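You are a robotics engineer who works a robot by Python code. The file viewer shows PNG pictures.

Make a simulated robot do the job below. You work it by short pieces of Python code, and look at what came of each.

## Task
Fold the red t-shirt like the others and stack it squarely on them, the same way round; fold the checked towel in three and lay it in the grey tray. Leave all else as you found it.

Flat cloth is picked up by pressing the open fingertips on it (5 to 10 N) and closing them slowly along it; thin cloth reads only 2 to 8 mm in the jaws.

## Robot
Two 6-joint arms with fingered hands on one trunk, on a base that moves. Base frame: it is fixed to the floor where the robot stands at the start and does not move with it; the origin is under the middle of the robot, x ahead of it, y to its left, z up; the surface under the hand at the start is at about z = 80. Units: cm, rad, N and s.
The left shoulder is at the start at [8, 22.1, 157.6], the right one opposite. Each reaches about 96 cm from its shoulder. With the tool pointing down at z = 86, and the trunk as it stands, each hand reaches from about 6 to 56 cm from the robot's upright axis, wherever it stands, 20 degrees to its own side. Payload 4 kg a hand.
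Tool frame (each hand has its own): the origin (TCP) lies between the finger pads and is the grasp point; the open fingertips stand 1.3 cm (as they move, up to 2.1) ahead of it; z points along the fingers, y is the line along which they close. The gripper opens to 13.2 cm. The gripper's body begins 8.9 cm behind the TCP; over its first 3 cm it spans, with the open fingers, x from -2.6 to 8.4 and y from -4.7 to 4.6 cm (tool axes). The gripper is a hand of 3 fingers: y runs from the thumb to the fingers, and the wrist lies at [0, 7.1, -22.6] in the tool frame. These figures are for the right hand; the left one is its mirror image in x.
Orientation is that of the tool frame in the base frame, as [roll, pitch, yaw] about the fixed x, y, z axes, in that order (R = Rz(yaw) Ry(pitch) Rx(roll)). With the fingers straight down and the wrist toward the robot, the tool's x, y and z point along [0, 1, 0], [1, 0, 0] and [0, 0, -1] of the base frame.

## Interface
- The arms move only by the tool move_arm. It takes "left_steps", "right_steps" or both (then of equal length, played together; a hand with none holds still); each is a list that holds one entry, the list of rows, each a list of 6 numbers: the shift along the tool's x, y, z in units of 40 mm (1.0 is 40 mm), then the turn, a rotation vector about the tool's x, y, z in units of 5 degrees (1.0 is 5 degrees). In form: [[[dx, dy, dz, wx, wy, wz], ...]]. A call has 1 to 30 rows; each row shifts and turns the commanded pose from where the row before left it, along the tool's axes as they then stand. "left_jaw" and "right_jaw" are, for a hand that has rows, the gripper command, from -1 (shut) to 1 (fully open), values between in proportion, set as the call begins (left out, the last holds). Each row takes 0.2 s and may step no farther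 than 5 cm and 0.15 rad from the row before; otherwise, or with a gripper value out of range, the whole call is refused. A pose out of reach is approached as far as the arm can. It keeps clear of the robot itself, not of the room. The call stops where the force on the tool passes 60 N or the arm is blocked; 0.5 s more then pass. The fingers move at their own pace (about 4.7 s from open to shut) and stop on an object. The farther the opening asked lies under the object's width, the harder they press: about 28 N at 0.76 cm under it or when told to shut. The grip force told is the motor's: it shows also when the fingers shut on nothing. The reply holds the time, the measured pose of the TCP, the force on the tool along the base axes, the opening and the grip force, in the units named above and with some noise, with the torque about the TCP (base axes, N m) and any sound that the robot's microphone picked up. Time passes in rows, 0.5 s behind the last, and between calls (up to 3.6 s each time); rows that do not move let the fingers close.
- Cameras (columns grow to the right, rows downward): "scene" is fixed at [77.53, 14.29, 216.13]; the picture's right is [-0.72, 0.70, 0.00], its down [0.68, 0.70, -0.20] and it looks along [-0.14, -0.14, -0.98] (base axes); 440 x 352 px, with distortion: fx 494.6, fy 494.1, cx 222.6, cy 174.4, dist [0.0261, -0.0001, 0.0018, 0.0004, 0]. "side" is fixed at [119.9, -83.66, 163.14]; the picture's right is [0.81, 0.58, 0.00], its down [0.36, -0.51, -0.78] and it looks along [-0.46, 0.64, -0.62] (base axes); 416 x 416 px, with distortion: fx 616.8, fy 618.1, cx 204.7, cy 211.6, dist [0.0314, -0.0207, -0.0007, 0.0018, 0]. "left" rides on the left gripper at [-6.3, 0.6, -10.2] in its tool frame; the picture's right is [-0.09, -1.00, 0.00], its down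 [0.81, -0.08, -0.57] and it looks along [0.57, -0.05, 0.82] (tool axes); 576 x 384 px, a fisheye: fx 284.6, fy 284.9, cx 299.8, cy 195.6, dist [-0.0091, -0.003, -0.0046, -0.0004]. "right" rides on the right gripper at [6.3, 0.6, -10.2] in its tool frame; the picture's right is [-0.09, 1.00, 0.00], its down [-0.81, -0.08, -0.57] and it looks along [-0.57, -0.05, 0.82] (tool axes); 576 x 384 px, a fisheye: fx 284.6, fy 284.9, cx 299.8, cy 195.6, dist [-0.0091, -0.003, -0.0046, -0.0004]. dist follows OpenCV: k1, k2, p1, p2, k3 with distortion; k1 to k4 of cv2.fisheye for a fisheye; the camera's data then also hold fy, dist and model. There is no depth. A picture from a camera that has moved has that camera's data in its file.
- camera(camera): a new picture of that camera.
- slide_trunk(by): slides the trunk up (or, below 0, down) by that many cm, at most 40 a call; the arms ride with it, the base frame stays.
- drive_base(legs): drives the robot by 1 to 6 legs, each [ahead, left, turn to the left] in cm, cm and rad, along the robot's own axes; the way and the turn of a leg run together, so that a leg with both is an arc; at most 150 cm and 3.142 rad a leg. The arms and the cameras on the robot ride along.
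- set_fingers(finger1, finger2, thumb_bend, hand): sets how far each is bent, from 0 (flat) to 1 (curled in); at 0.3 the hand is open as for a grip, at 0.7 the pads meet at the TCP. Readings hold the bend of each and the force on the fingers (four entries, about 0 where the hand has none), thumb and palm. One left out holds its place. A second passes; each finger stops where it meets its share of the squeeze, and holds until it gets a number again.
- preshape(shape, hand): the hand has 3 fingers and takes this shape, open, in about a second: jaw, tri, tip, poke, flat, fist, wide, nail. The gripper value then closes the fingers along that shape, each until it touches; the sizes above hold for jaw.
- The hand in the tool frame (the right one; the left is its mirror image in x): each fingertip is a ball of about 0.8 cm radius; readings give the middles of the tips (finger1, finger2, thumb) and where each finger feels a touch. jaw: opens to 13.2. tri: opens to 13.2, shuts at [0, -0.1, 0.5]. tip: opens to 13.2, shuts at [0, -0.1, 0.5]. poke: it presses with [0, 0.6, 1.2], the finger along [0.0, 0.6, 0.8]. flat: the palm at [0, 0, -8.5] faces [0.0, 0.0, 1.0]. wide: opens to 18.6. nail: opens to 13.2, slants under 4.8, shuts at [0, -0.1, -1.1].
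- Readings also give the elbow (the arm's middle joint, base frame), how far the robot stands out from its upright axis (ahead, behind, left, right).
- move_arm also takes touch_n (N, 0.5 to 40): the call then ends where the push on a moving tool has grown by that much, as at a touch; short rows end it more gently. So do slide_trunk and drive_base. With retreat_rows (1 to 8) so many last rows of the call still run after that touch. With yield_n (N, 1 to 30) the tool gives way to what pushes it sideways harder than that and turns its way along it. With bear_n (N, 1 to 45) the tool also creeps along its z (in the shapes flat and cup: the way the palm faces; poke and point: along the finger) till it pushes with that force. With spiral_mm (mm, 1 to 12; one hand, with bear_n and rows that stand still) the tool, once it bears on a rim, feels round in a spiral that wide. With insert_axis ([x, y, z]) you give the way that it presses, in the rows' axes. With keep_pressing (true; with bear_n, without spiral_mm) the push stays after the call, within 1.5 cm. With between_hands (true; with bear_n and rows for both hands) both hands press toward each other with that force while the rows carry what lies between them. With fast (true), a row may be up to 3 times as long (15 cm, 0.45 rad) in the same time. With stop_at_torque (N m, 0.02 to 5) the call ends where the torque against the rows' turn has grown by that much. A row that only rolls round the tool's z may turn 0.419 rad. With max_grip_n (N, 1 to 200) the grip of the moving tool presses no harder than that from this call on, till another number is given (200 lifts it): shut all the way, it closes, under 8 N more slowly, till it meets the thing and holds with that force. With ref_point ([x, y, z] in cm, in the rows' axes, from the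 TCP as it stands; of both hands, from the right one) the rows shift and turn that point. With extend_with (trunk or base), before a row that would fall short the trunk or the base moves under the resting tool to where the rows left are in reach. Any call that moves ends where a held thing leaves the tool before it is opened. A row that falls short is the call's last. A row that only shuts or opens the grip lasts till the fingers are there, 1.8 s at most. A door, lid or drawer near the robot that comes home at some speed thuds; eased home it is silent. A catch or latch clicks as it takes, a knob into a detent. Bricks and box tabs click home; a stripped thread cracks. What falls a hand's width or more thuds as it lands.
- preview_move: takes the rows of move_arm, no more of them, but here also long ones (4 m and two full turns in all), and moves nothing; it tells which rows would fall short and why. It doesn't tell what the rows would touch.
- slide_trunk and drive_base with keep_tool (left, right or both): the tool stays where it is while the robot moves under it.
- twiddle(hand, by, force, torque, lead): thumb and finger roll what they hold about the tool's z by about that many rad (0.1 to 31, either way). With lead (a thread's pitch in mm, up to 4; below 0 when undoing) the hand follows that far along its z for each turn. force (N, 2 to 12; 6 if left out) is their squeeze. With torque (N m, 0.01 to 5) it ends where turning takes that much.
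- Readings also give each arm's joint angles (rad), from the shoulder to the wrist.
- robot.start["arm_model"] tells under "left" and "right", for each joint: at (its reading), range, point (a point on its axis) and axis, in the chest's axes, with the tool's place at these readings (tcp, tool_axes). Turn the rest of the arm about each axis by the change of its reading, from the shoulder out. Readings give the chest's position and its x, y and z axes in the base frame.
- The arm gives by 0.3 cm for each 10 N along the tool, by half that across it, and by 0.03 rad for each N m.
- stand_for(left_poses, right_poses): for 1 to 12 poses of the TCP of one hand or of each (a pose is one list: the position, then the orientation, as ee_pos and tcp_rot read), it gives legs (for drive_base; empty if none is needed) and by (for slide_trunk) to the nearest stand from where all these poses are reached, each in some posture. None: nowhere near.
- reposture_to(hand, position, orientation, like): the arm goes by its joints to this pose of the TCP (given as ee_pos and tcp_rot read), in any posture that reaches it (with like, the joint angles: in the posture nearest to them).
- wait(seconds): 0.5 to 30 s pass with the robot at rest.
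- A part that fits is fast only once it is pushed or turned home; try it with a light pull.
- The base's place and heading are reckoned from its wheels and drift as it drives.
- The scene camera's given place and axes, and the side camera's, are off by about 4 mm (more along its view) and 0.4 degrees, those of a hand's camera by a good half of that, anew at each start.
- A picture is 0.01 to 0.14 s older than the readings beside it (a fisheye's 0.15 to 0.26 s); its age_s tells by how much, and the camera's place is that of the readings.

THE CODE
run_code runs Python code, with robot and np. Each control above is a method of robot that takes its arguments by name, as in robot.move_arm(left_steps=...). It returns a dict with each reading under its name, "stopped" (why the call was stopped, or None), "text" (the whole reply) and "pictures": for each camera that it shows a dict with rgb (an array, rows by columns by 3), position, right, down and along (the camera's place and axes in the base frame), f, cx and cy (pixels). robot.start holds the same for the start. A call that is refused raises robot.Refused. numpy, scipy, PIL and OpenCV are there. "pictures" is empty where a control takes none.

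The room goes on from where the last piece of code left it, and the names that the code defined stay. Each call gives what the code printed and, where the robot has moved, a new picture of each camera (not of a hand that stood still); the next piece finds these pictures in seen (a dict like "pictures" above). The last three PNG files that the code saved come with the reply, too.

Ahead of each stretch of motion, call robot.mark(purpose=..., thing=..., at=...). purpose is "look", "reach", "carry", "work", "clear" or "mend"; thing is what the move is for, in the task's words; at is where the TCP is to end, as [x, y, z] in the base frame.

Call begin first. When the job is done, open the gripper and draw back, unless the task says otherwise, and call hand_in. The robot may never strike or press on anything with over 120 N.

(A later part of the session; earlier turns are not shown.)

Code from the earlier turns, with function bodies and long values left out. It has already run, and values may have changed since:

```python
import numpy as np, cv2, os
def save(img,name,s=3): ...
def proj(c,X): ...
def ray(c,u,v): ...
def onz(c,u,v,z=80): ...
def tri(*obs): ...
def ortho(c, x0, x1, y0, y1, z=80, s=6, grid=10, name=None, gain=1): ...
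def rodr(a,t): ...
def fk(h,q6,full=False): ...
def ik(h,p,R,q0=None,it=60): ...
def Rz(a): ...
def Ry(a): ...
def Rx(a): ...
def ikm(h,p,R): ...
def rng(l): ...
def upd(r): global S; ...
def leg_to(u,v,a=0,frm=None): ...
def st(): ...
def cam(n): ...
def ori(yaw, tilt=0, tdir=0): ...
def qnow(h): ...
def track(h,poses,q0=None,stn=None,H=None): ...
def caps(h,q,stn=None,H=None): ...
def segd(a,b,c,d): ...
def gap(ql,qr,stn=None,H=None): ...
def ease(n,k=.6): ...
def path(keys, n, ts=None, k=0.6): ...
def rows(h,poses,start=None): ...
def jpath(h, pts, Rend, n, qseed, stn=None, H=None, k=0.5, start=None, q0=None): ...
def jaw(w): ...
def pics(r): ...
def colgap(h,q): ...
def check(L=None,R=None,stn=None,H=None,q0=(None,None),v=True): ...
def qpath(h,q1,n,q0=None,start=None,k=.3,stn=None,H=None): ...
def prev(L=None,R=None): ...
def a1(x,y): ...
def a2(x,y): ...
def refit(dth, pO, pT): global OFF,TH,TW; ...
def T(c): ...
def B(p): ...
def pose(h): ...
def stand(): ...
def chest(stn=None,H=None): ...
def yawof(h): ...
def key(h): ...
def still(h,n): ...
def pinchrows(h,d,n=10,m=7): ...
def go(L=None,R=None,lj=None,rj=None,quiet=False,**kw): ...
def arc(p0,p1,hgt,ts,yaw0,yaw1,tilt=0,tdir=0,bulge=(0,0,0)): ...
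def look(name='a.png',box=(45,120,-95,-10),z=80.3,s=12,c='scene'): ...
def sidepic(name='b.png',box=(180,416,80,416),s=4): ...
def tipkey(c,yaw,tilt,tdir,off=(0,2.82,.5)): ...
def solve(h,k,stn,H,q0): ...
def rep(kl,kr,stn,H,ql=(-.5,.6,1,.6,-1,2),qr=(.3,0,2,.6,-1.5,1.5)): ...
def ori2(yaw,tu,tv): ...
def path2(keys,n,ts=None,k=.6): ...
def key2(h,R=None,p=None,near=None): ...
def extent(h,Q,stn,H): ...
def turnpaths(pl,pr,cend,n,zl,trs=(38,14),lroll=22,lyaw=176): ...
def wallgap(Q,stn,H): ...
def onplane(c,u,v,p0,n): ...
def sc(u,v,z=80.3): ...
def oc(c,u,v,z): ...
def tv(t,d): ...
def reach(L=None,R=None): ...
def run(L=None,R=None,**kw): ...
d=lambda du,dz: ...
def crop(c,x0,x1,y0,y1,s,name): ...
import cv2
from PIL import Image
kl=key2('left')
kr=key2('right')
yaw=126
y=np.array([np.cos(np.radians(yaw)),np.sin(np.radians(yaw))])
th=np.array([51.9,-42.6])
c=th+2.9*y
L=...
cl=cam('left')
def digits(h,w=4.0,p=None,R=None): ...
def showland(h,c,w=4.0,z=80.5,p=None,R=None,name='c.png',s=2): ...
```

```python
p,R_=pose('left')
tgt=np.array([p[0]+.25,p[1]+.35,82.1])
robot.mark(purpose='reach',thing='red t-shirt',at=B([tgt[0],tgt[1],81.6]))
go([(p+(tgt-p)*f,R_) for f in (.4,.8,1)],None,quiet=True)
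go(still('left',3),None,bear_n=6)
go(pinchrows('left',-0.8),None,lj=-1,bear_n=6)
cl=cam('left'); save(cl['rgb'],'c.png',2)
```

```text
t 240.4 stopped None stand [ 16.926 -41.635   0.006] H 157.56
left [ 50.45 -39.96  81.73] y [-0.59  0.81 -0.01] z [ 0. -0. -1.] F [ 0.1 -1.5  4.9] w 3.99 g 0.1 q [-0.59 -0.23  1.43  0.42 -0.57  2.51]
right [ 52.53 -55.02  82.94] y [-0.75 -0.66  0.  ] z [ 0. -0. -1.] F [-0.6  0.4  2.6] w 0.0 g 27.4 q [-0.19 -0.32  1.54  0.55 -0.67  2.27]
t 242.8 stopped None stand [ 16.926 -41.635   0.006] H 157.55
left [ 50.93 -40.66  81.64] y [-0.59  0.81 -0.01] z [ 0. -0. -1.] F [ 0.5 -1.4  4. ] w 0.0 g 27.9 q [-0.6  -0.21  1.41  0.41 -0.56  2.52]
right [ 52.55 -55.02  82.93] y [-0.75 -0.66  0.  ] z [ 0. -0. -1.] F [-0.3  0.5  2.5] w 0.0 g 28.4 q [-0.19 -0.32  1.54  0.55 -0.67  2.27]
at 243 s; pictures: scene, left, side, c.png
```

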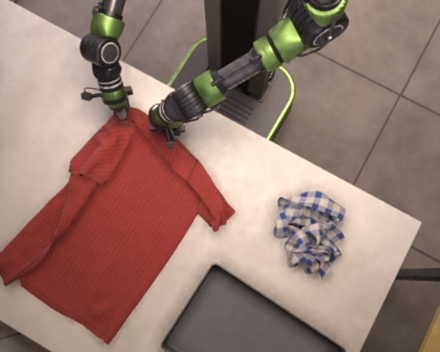

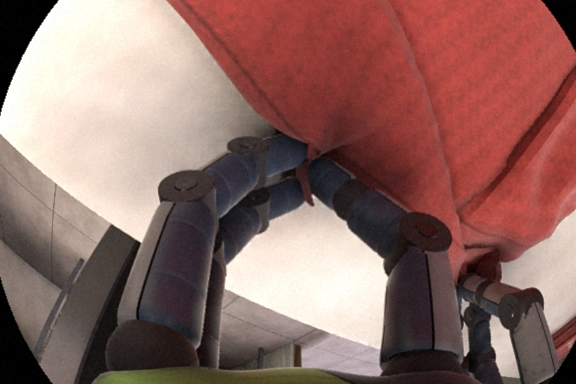

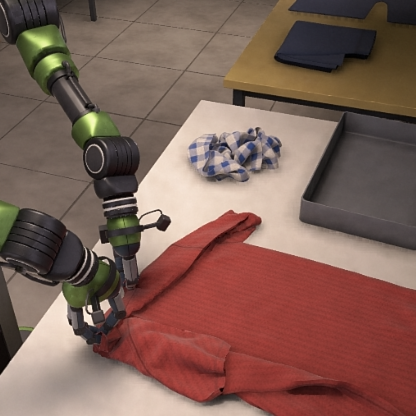

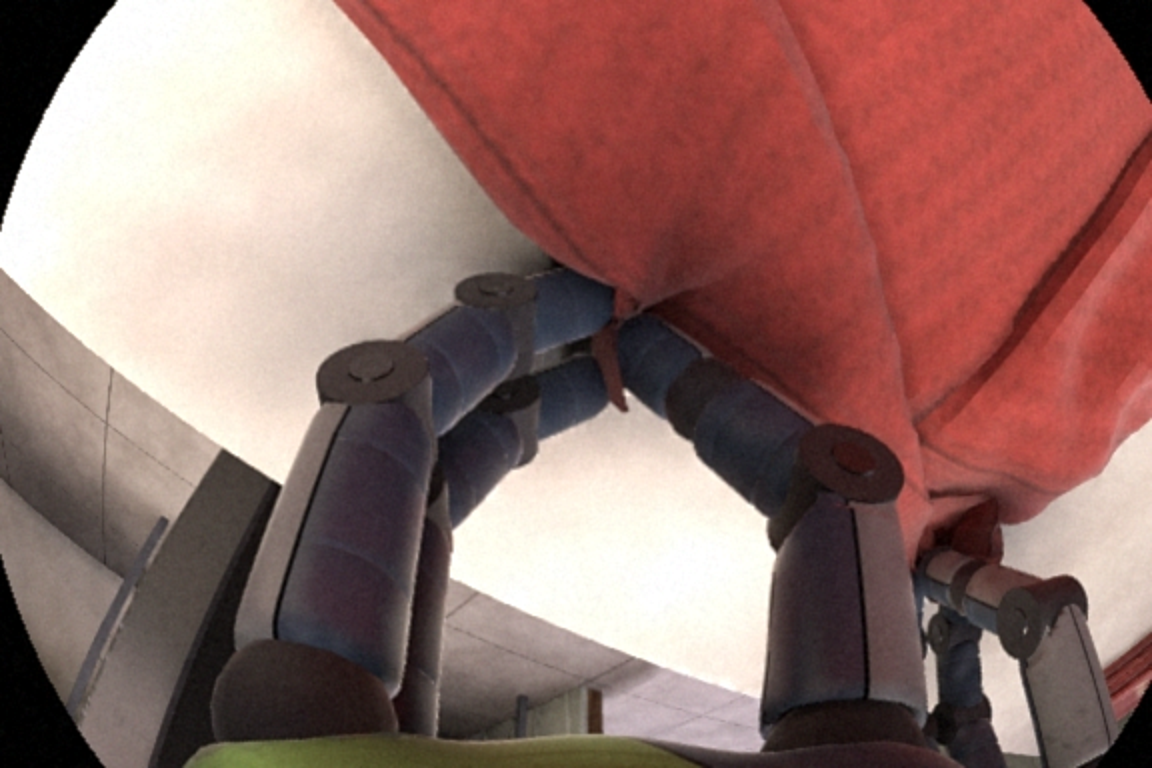

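```python
kl=key2('left'); kr=key2('right')
L=path2([kl,[47,-39.9,83.3,123,0,0],[40.2,-38.3,82.3,116,0,0]],11)
R=path2([kr,[49.3,-54.2,83.6,-137,0,0],[43.2,-52.6,82.6,-135,0,0]],11)
robot.mark(purpose='mend',thing='red t-shirt',at=B([40.2,-38.3,82.3]))
run(L,R)
look('a.png',(30,125,-95,-5),80.5,10)
sidepic('b.png',(100,416,0,416),3)
```

```text
left err 0.02 margin [1.1  0.72 0.97 2.41 1.4  0.46] maxdq 0.04 elbow z 120 qend [-0.76 -0.43  1.59  0.45 -0.54  2.47] step 1.3 0.022
right err 0.02 margin [1.43 0.66 0.92 2.32 1.33 0.53] maxdq 0.03 elbow z 121 qend [-0.44 -0.49  1.64  0.46 -0.52  2.47] step 1.2 0.007
gap 5.2
column [np.float64(10.5), np.float64(7.1)]
t 246.3 stopped None stand [ 16.926 -41.635   0.006] H 157.55
left [ 40.13 -38.13  82.17] y [-0.44  0.9   0.  ] z [-0.  0. -1.] F [ 0.4 -0.7  0. ] w 0.0 g 27.7 q [-0.78 -0.44  1.6   0.44 -0.53  2.49]
right [ 43.08 -52.67  82.57] y [-0.7  -0.71  0.  ] z [-0. -0. -1.] F [0.3 0.1 0.4] w 0.0 g 28.3 q [-0.44 -0.5   1.64  0.45 -0.52  2.47]
at 246 s; pictures: scene, right, left, side, a.png, b.png
```

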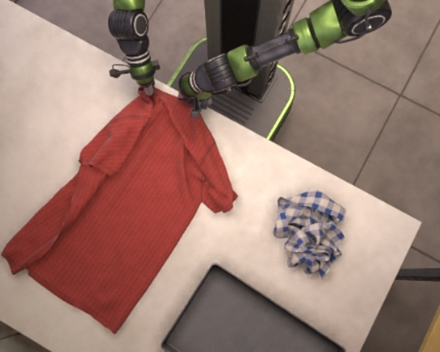

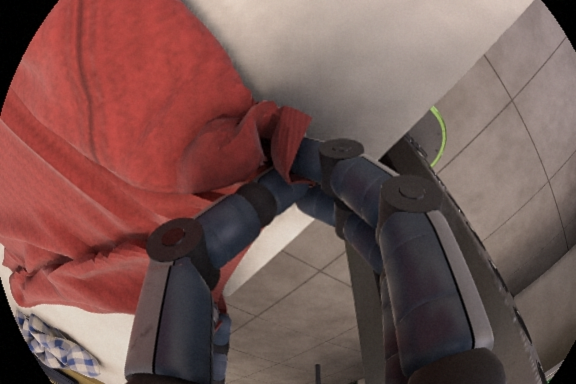

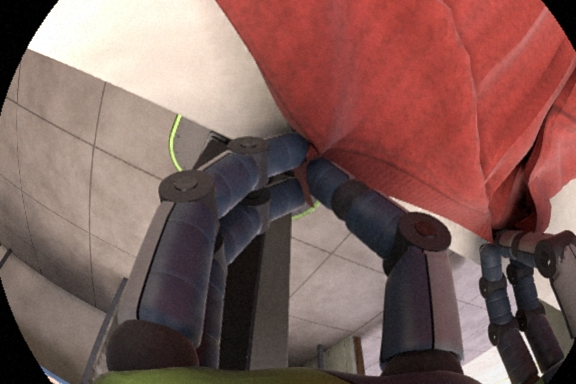

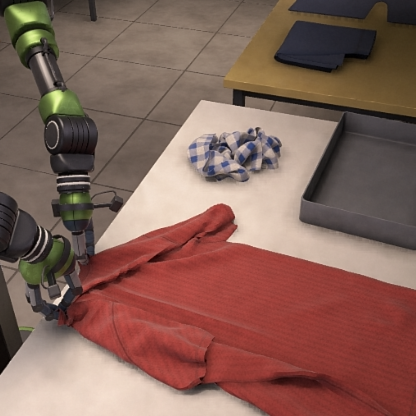

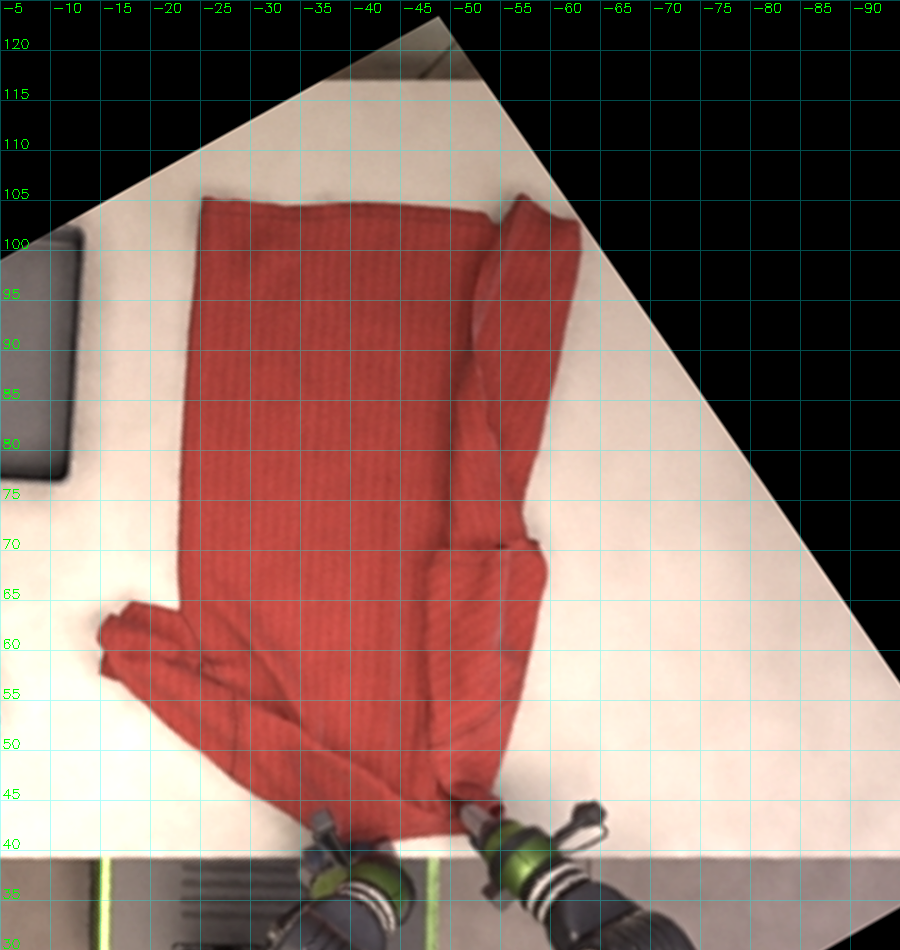

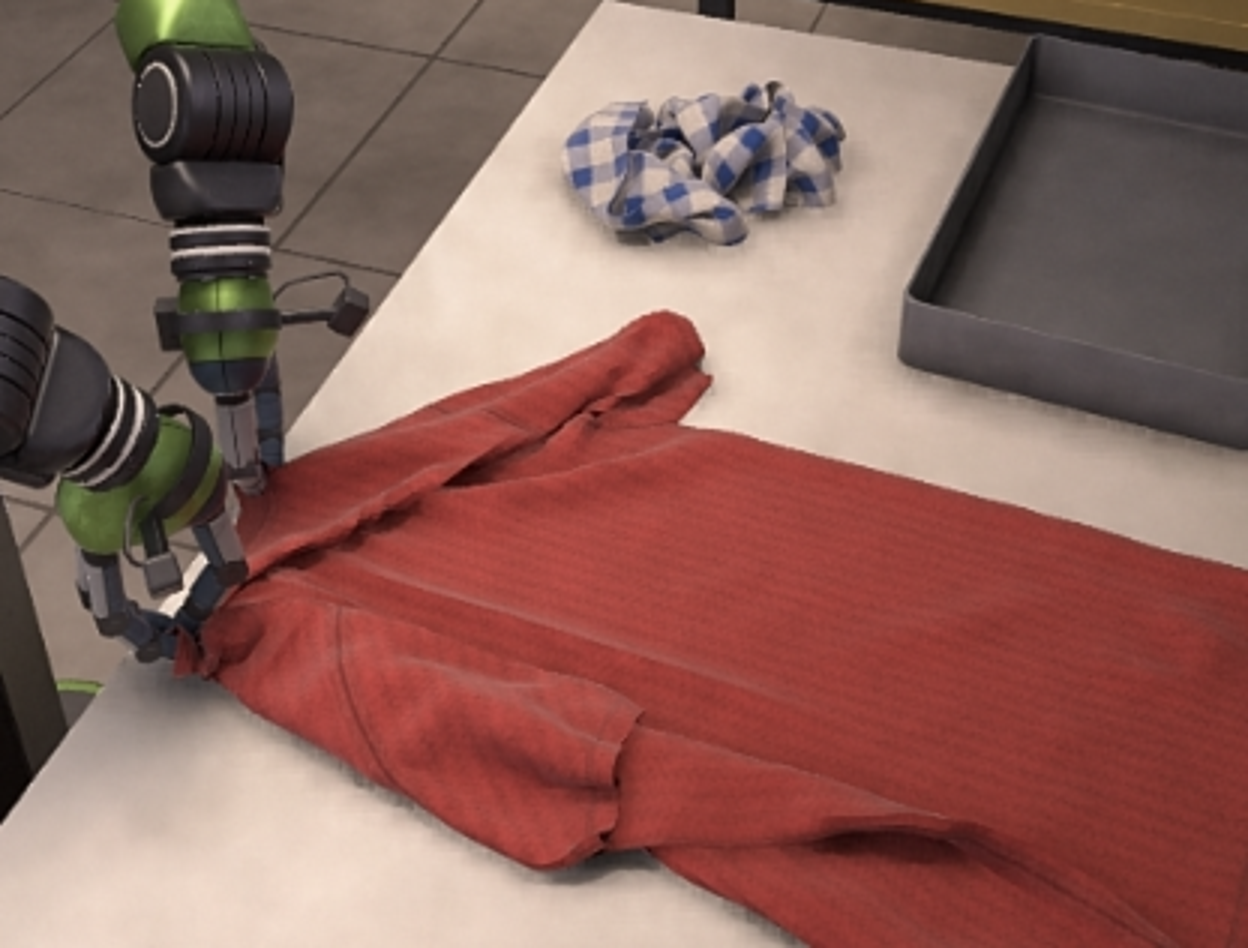

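```python
kl=key2('left'); kr=key2('right')
L=path2([kl,[41.5,-38.3,88,116,0,0],[42,-38.2,94,116,0,0]],8)
R=path2([kr,[44.5,-52.7,88,-135,0,0],[44.5,-52.9,93,-135,0,0]],8)
robot.mark(purpose='mend',thing='red t-shirt',at=B([42,-38.2,94]))
run(L,R)
look('a.png',(30,125,-95,-5),80.5,10)
sidepic('b.png',(100,416,0,416),3)
```

```text
left err 0.02 margin [1.11 0.64 0.56 2.42 1.13 0.43] maxdq 0.07 elbow z 122 qend [-0.69 -0.51  2.    0.36 -0.87  2.57] step 2.0 0.001
right err 0.02 margin [1.44 0.58 0.56 2.42 1.2  0.42] maxdq 0.06 elbow z 123 qend [-0.39 -0.57  2.    0.35 -0.81  2.58] step 1.7 0.002
gap 5.5
column [np.float64(10.8), np.float64(8.6)]
t 249.1 stopped None stand [ 16.926 -41.635   0.006] H 157.55
left [ 42.04 -38.17  93.96] y [-0.44  0.9   0.  ] z [-0.  0. -1.] F [ 0.6 -0.5 -0.2] w 0.0 g 27.9 q [-0.71 -0.52  2.01  0.34 -0.87  2.59]
right [ 44.62 -52.82  93.02] y [-0.71 -0.71  0.  ] z [-0.01  0.   -1.  ] F [ 0.2 -0.4 -0.4] w 0.0 g 28.3 q [-0.38 -0.58  2.01  0.36 -0.81  2.58]
at 249 s; pictures: scene, right, left, side, a.png, b.png
```

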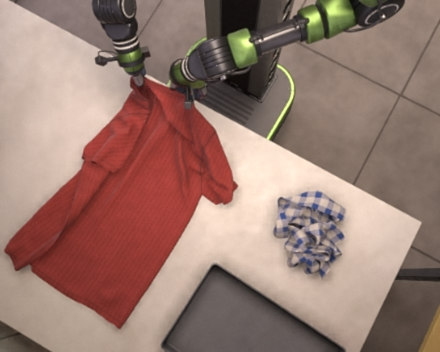

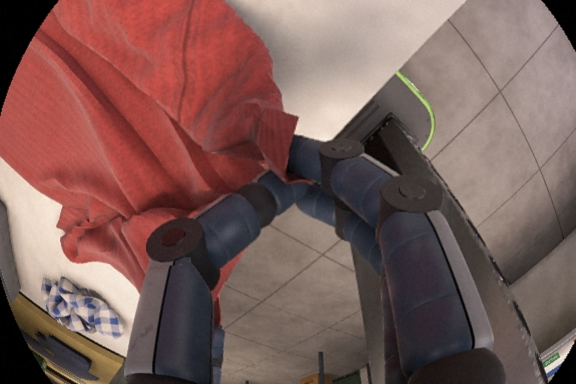

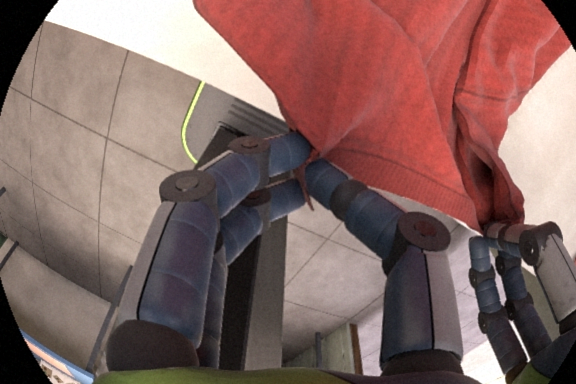

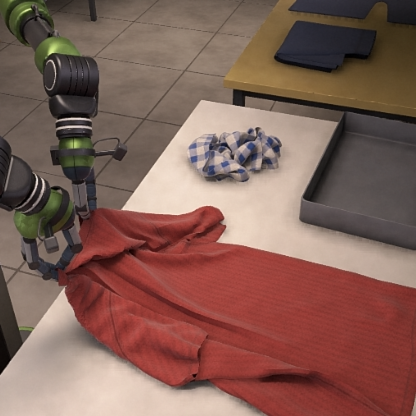

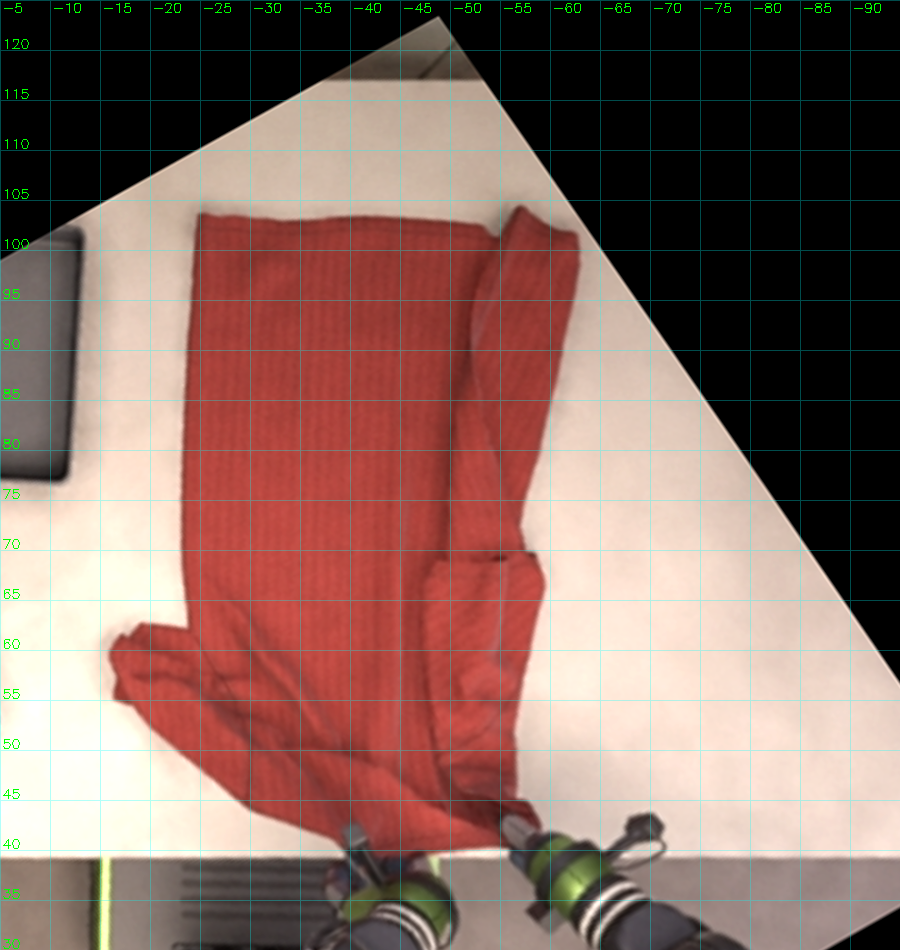

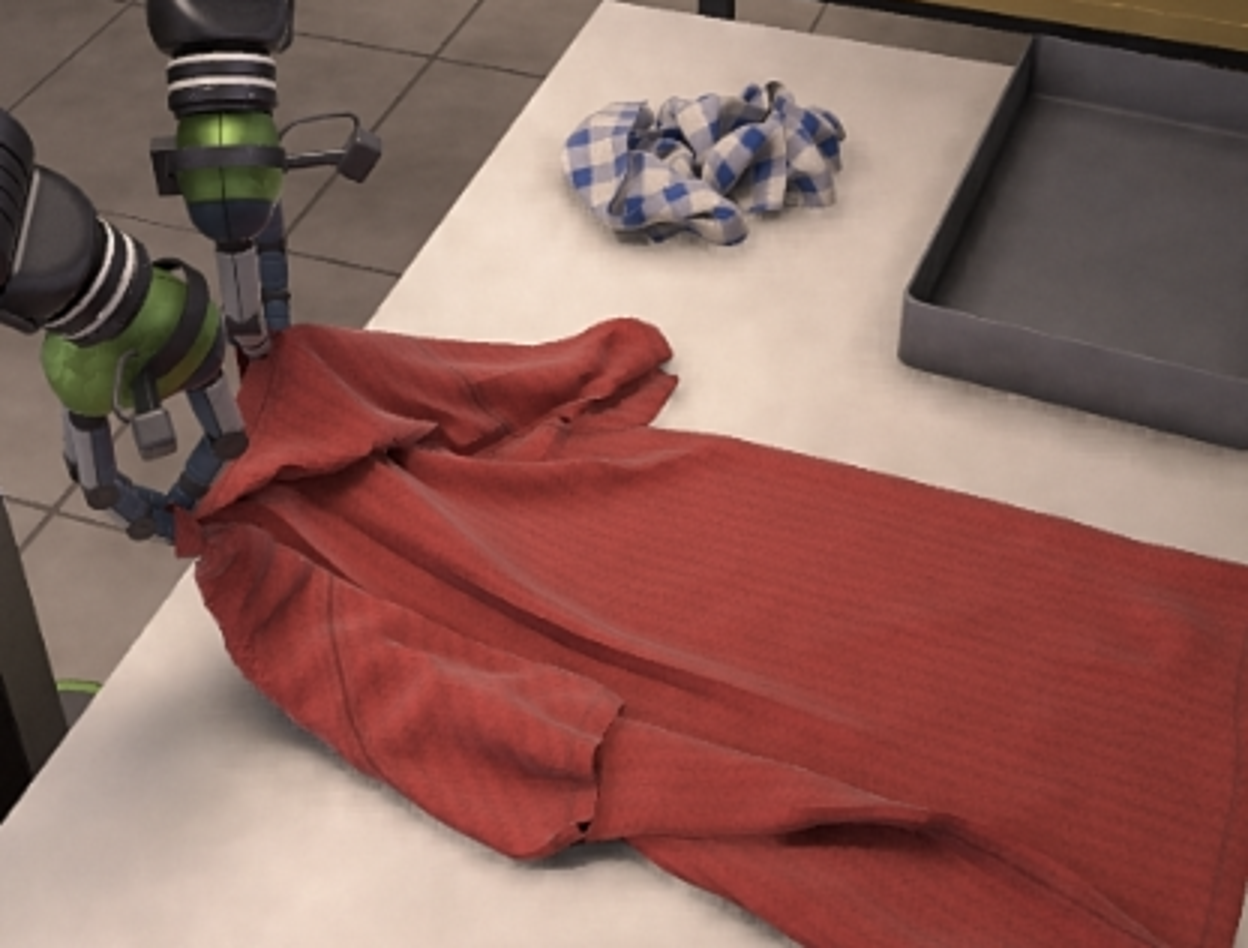

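```python
cs=cam('scene'); cd=cam('side'); cr=cam('right'); cl=cam('left')
crop(cl,250,576,0,280,4,'a.png'); crop(cr,0,340,0,340,3,'b.png'); crop(cd,50,240,190,340,7,'c.png')
```

```text
at 249 s; pictures: a.png, b.png, c.png
```

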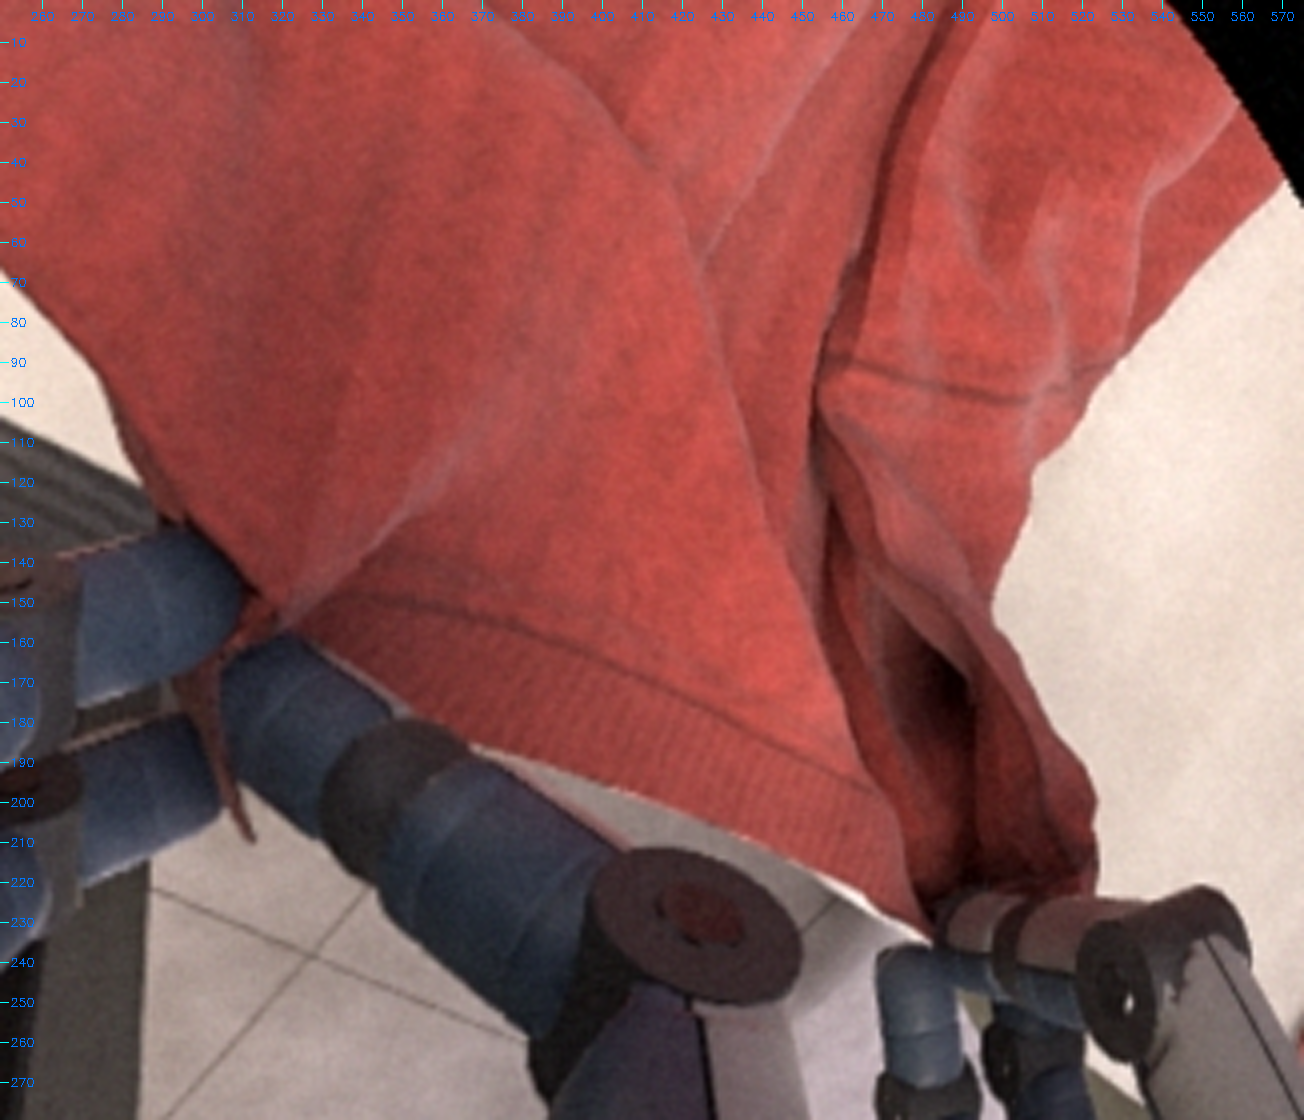

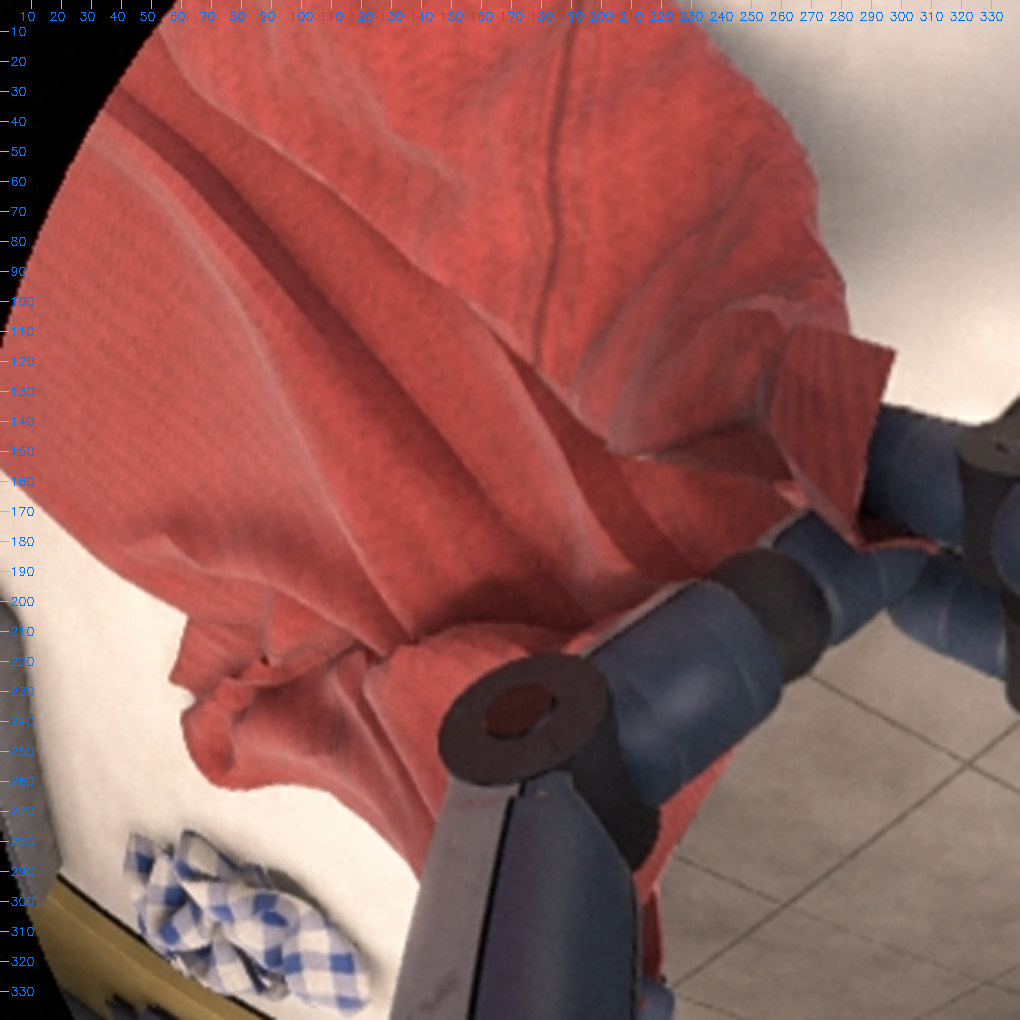

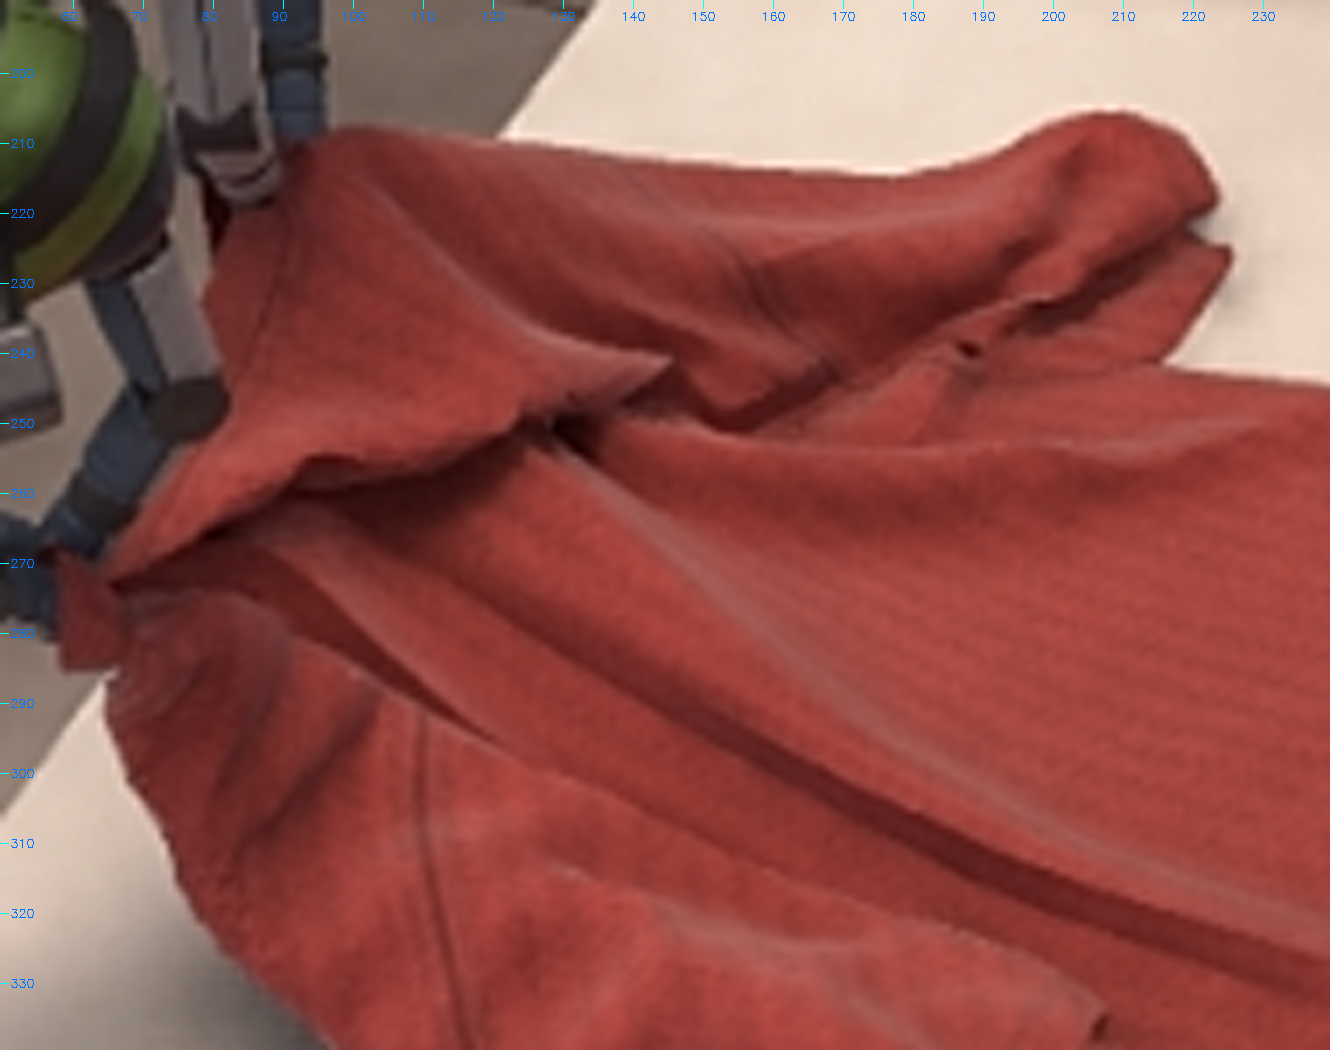

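```python
print(tri((cd,128.5,251),(cr,137,212)))
print(tri((cd,145,241),(cr,122,228)))
print('ridge',tri((cd,165,280),(cr,100,140)),tri((cd,190,297),(cr,75,95)))
```

```text
(array([ 50.7 , -39.33,  87.23]), array([0.01, 0.01]))
(array([ 51.66, -34.25,  85.73]), array([0., 0.]))
ridge (array([ 57.85, -39.61,  82.56]), array([0.1, 0.1])) (array([ 63.24, -41.04,  81.18]), array([0.02, 0.02]))
at 249 s; pictures: none, as the robot has not moved
```

```python
kl=key2('left'); kr=key2('right')
L=path2([kl,[40.4,-38.2,85,116,0,0]],8)
R=path2([kr,[41.3,-53.2,82.4,-135,0,0]],8)
robot.mark(purpose='mend',thing='red t-shirt',at=B([41.3,-53.2,82.4]))
run(L,R,quiet=True)
kr=key2('right')
R=still('right',4)+path2([kr,[41.8,-53.4,87,-135,0,0],[52,-50,90,-135,0,0],[61,-41.5,87,-135,0,0],[61.5,-40.5,82.6,-135,0,0]],16)
robot.mark(purpose='mend',thing='red t-shirt',at=B([61.5,-40.5,81.7]))
run(None,R,rj=jaw(3.2))
look('a.png',(30,125,-95,-5),80.5,10)
sidepic('b.png',(100,416,0,416),3)
```

```text
left err 0.02 margin [1.12 0.65 0.59 2.45 1.15 0.43] maxdq 0.05 elbow z 122 qend [-0.75 -0.47  1.7   0.42 -0.61  2.51] step 1.5 0.001
right err 0.02 margin [1.41 0.58 0.59 2.41 1.21 0.43] maxdq 0.06 elbow z 123 qend [-0.46 -0.54  1.65  0.46 -0.49  2.48] step 1.8 0.001
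gap 5.7
column [np.float64(10.9), np.float64(8.6)]
right err 0.01 margin [1.34 0.57 0.71 2.4  1.19 0.29] maxdq 0.09 elbow z 120 qend [-0.52  0.06  1.15  0.32 -0.56  2.67] step 3.3 0.002
gap 6.0
column [np.float64(8.5)]
t 256.4 stopped None stand [ 16.926 -41.635   0.006] H 157.56
left [ 40.48 -38.18  85.  ] y [-0.44  0.9  -0.  ] z [ 0. -0. -1.] F [ 0.1 -0.6  0.1] w 0.0 g 27.8 q [-0.77 -0.47  1.71  0.4  -0.6   2.53]
right [ 61.44 -40.4   82.49] y [-0.7  -0.71  0.  ] z [ 0. -0. -1.] F [0.2 0.3 1. ] w 3.33 g 0.1 q [-0.53  0.05  1.18  0.31 -0.56  2.68]
at 256 s; pictures: scene, right, left, side, a.png, b.png
```

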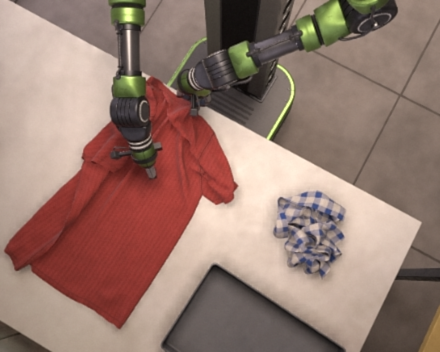

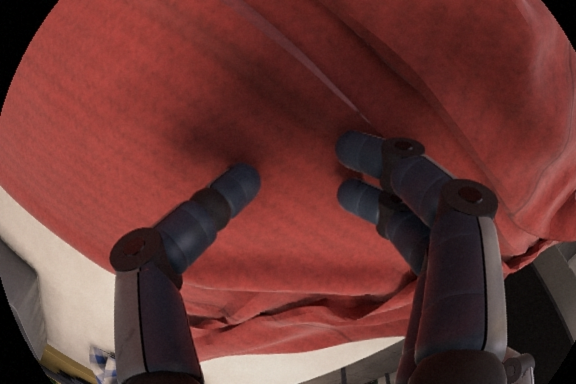

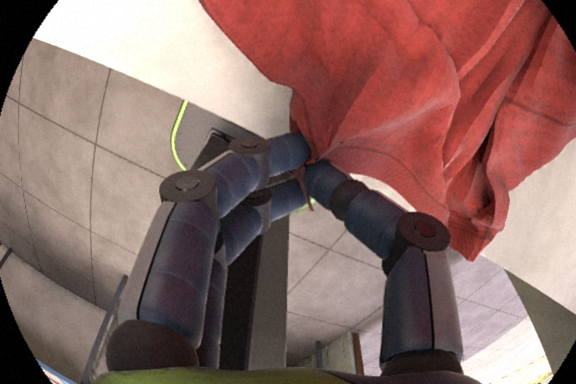

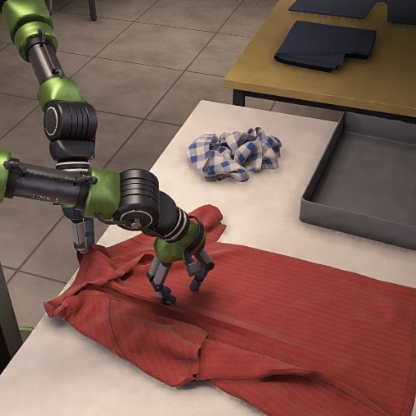

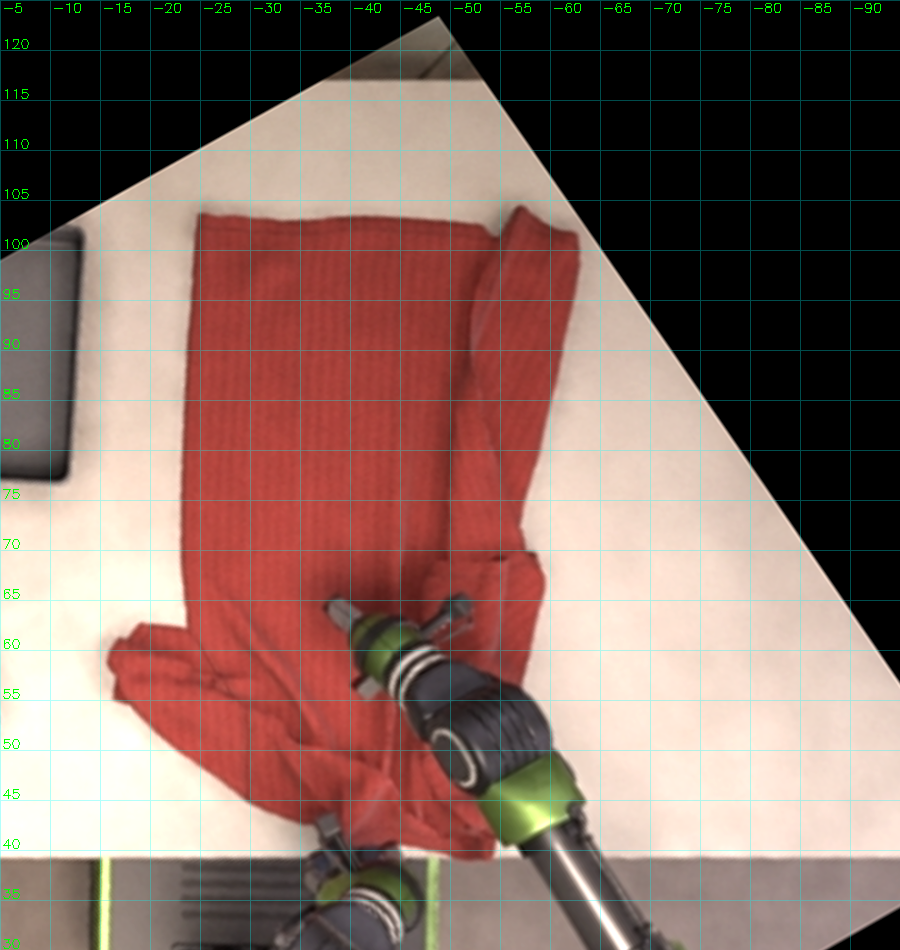

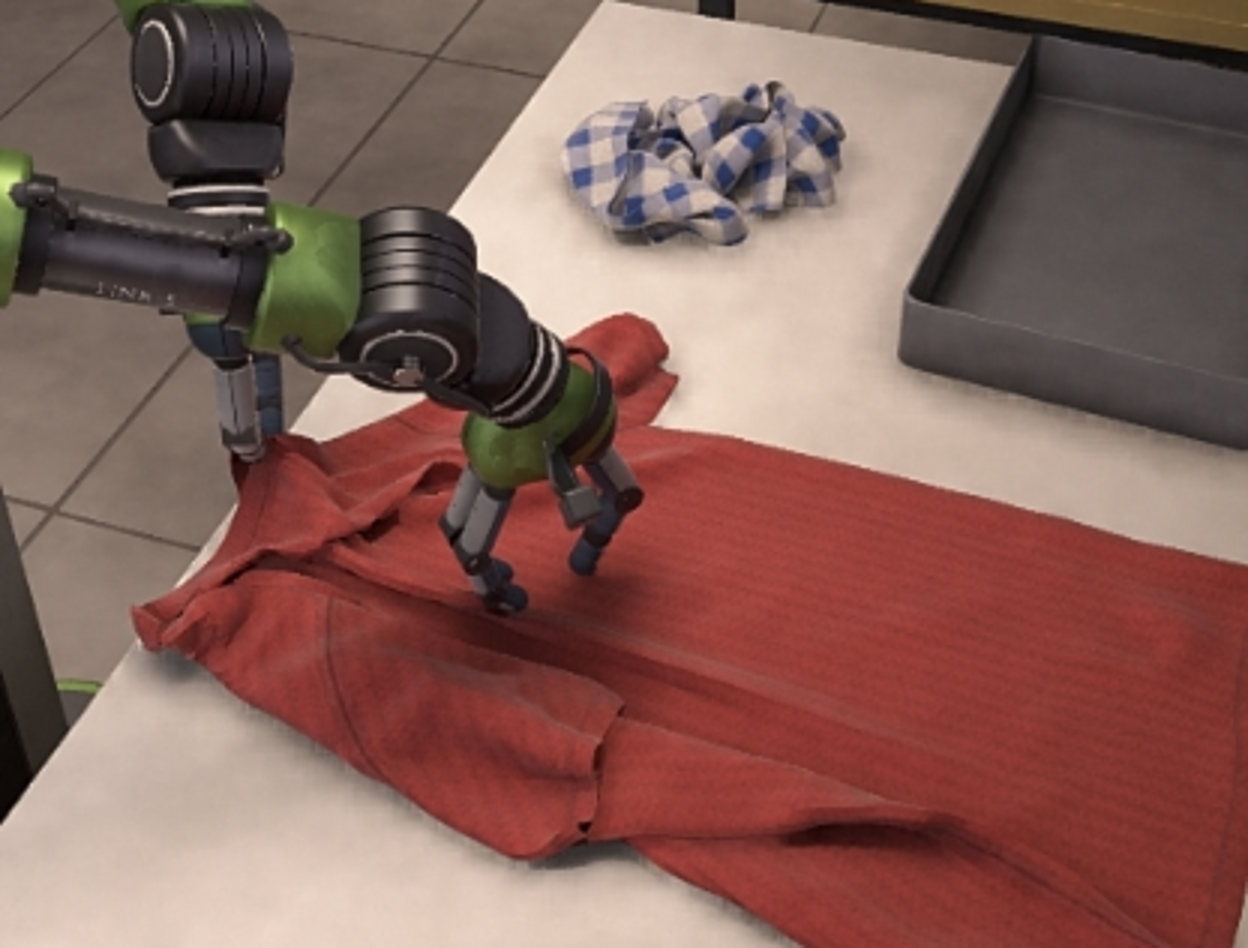

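```python
kl=key2('left')
L=path2([kl,[35.0,-37.6,85,108,0,0]],10)
check(L,None); reach(L,None)
robot.mark(purpose='mend',thing='red t-shirt',at=B([35,-37.6,85]))
go(None,still('right',4),bear_n=12,keep_pressing=True)
r=go(L,None,touch_n=7)
look('a.png',(25,80,-70,-5),80.5,14)
sidepic('b.png',(150,400,0,300),4)
```

```text
left err 0.02 margin [0.94 0.6  0.82 2.44 1.4  0.47] maxdq 0.02 elbow z 122 qend [-0.93 -0.55  1.75  0.41 -0.56  2.53] step 0.7 0.018
gap 7.9
column [np.float64(11.2)]
t 257.9 stopped None stand [ 16.926 -41.635   0.006] H 157.57
left [ 40.42 -38.2   85.  ] y [-0.44  0.9  -0.  ] z [ 0. -0. -1.] F [ 0.1 -0.2  0.1] w 0.0 g 27.9 q [-0.77 -0.47  1.71  0.4  -0.6   2.53]
right [ 61.55 -40.34  81.58] y [-0.7  -0.71 -0.  ] z [ 0. -0. -1.] F [-1.3 -0.9 11.2] w 3.25 g 0.1 q [-0.53  0.07  1.12  0.33 -0.53  2.65]
>> ["stopped in row 10 (left hand): the force on the tool changed by as much as was asked; the commanded pose now lies on the row's line, as far along as the tool got"]
t 260.9 stopped stopped in row 10 (left hand): the force on the tool changed by as much as was asked; the commanded pose now lies on the row's line, as far along as the tool got stand [ 16.926 -41.635   0.006] H 157.56
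left [ 36.   -37.77  84.98] y [-0.33  0.95 -0.01] z [ 0.01 -0.   -1.  ] F [ 5.9 -1.4 -1. ] w 0.0 g 28.3 q [-0.91 -0.55  1.74  0.4  -0.56  2.54]
right [ 61.48 -40.29  81.6 ] y [-0.7  -0.71  0.  ] z [-0. -0. -1.] F [-4.6  0.3 12. ] w 3.16 g 0.1 q [-0.53  0.07  1.12  0.33 -0.53  2.66]
at 261 s; pictures: scene, right, left, side, a.png, b.png
```

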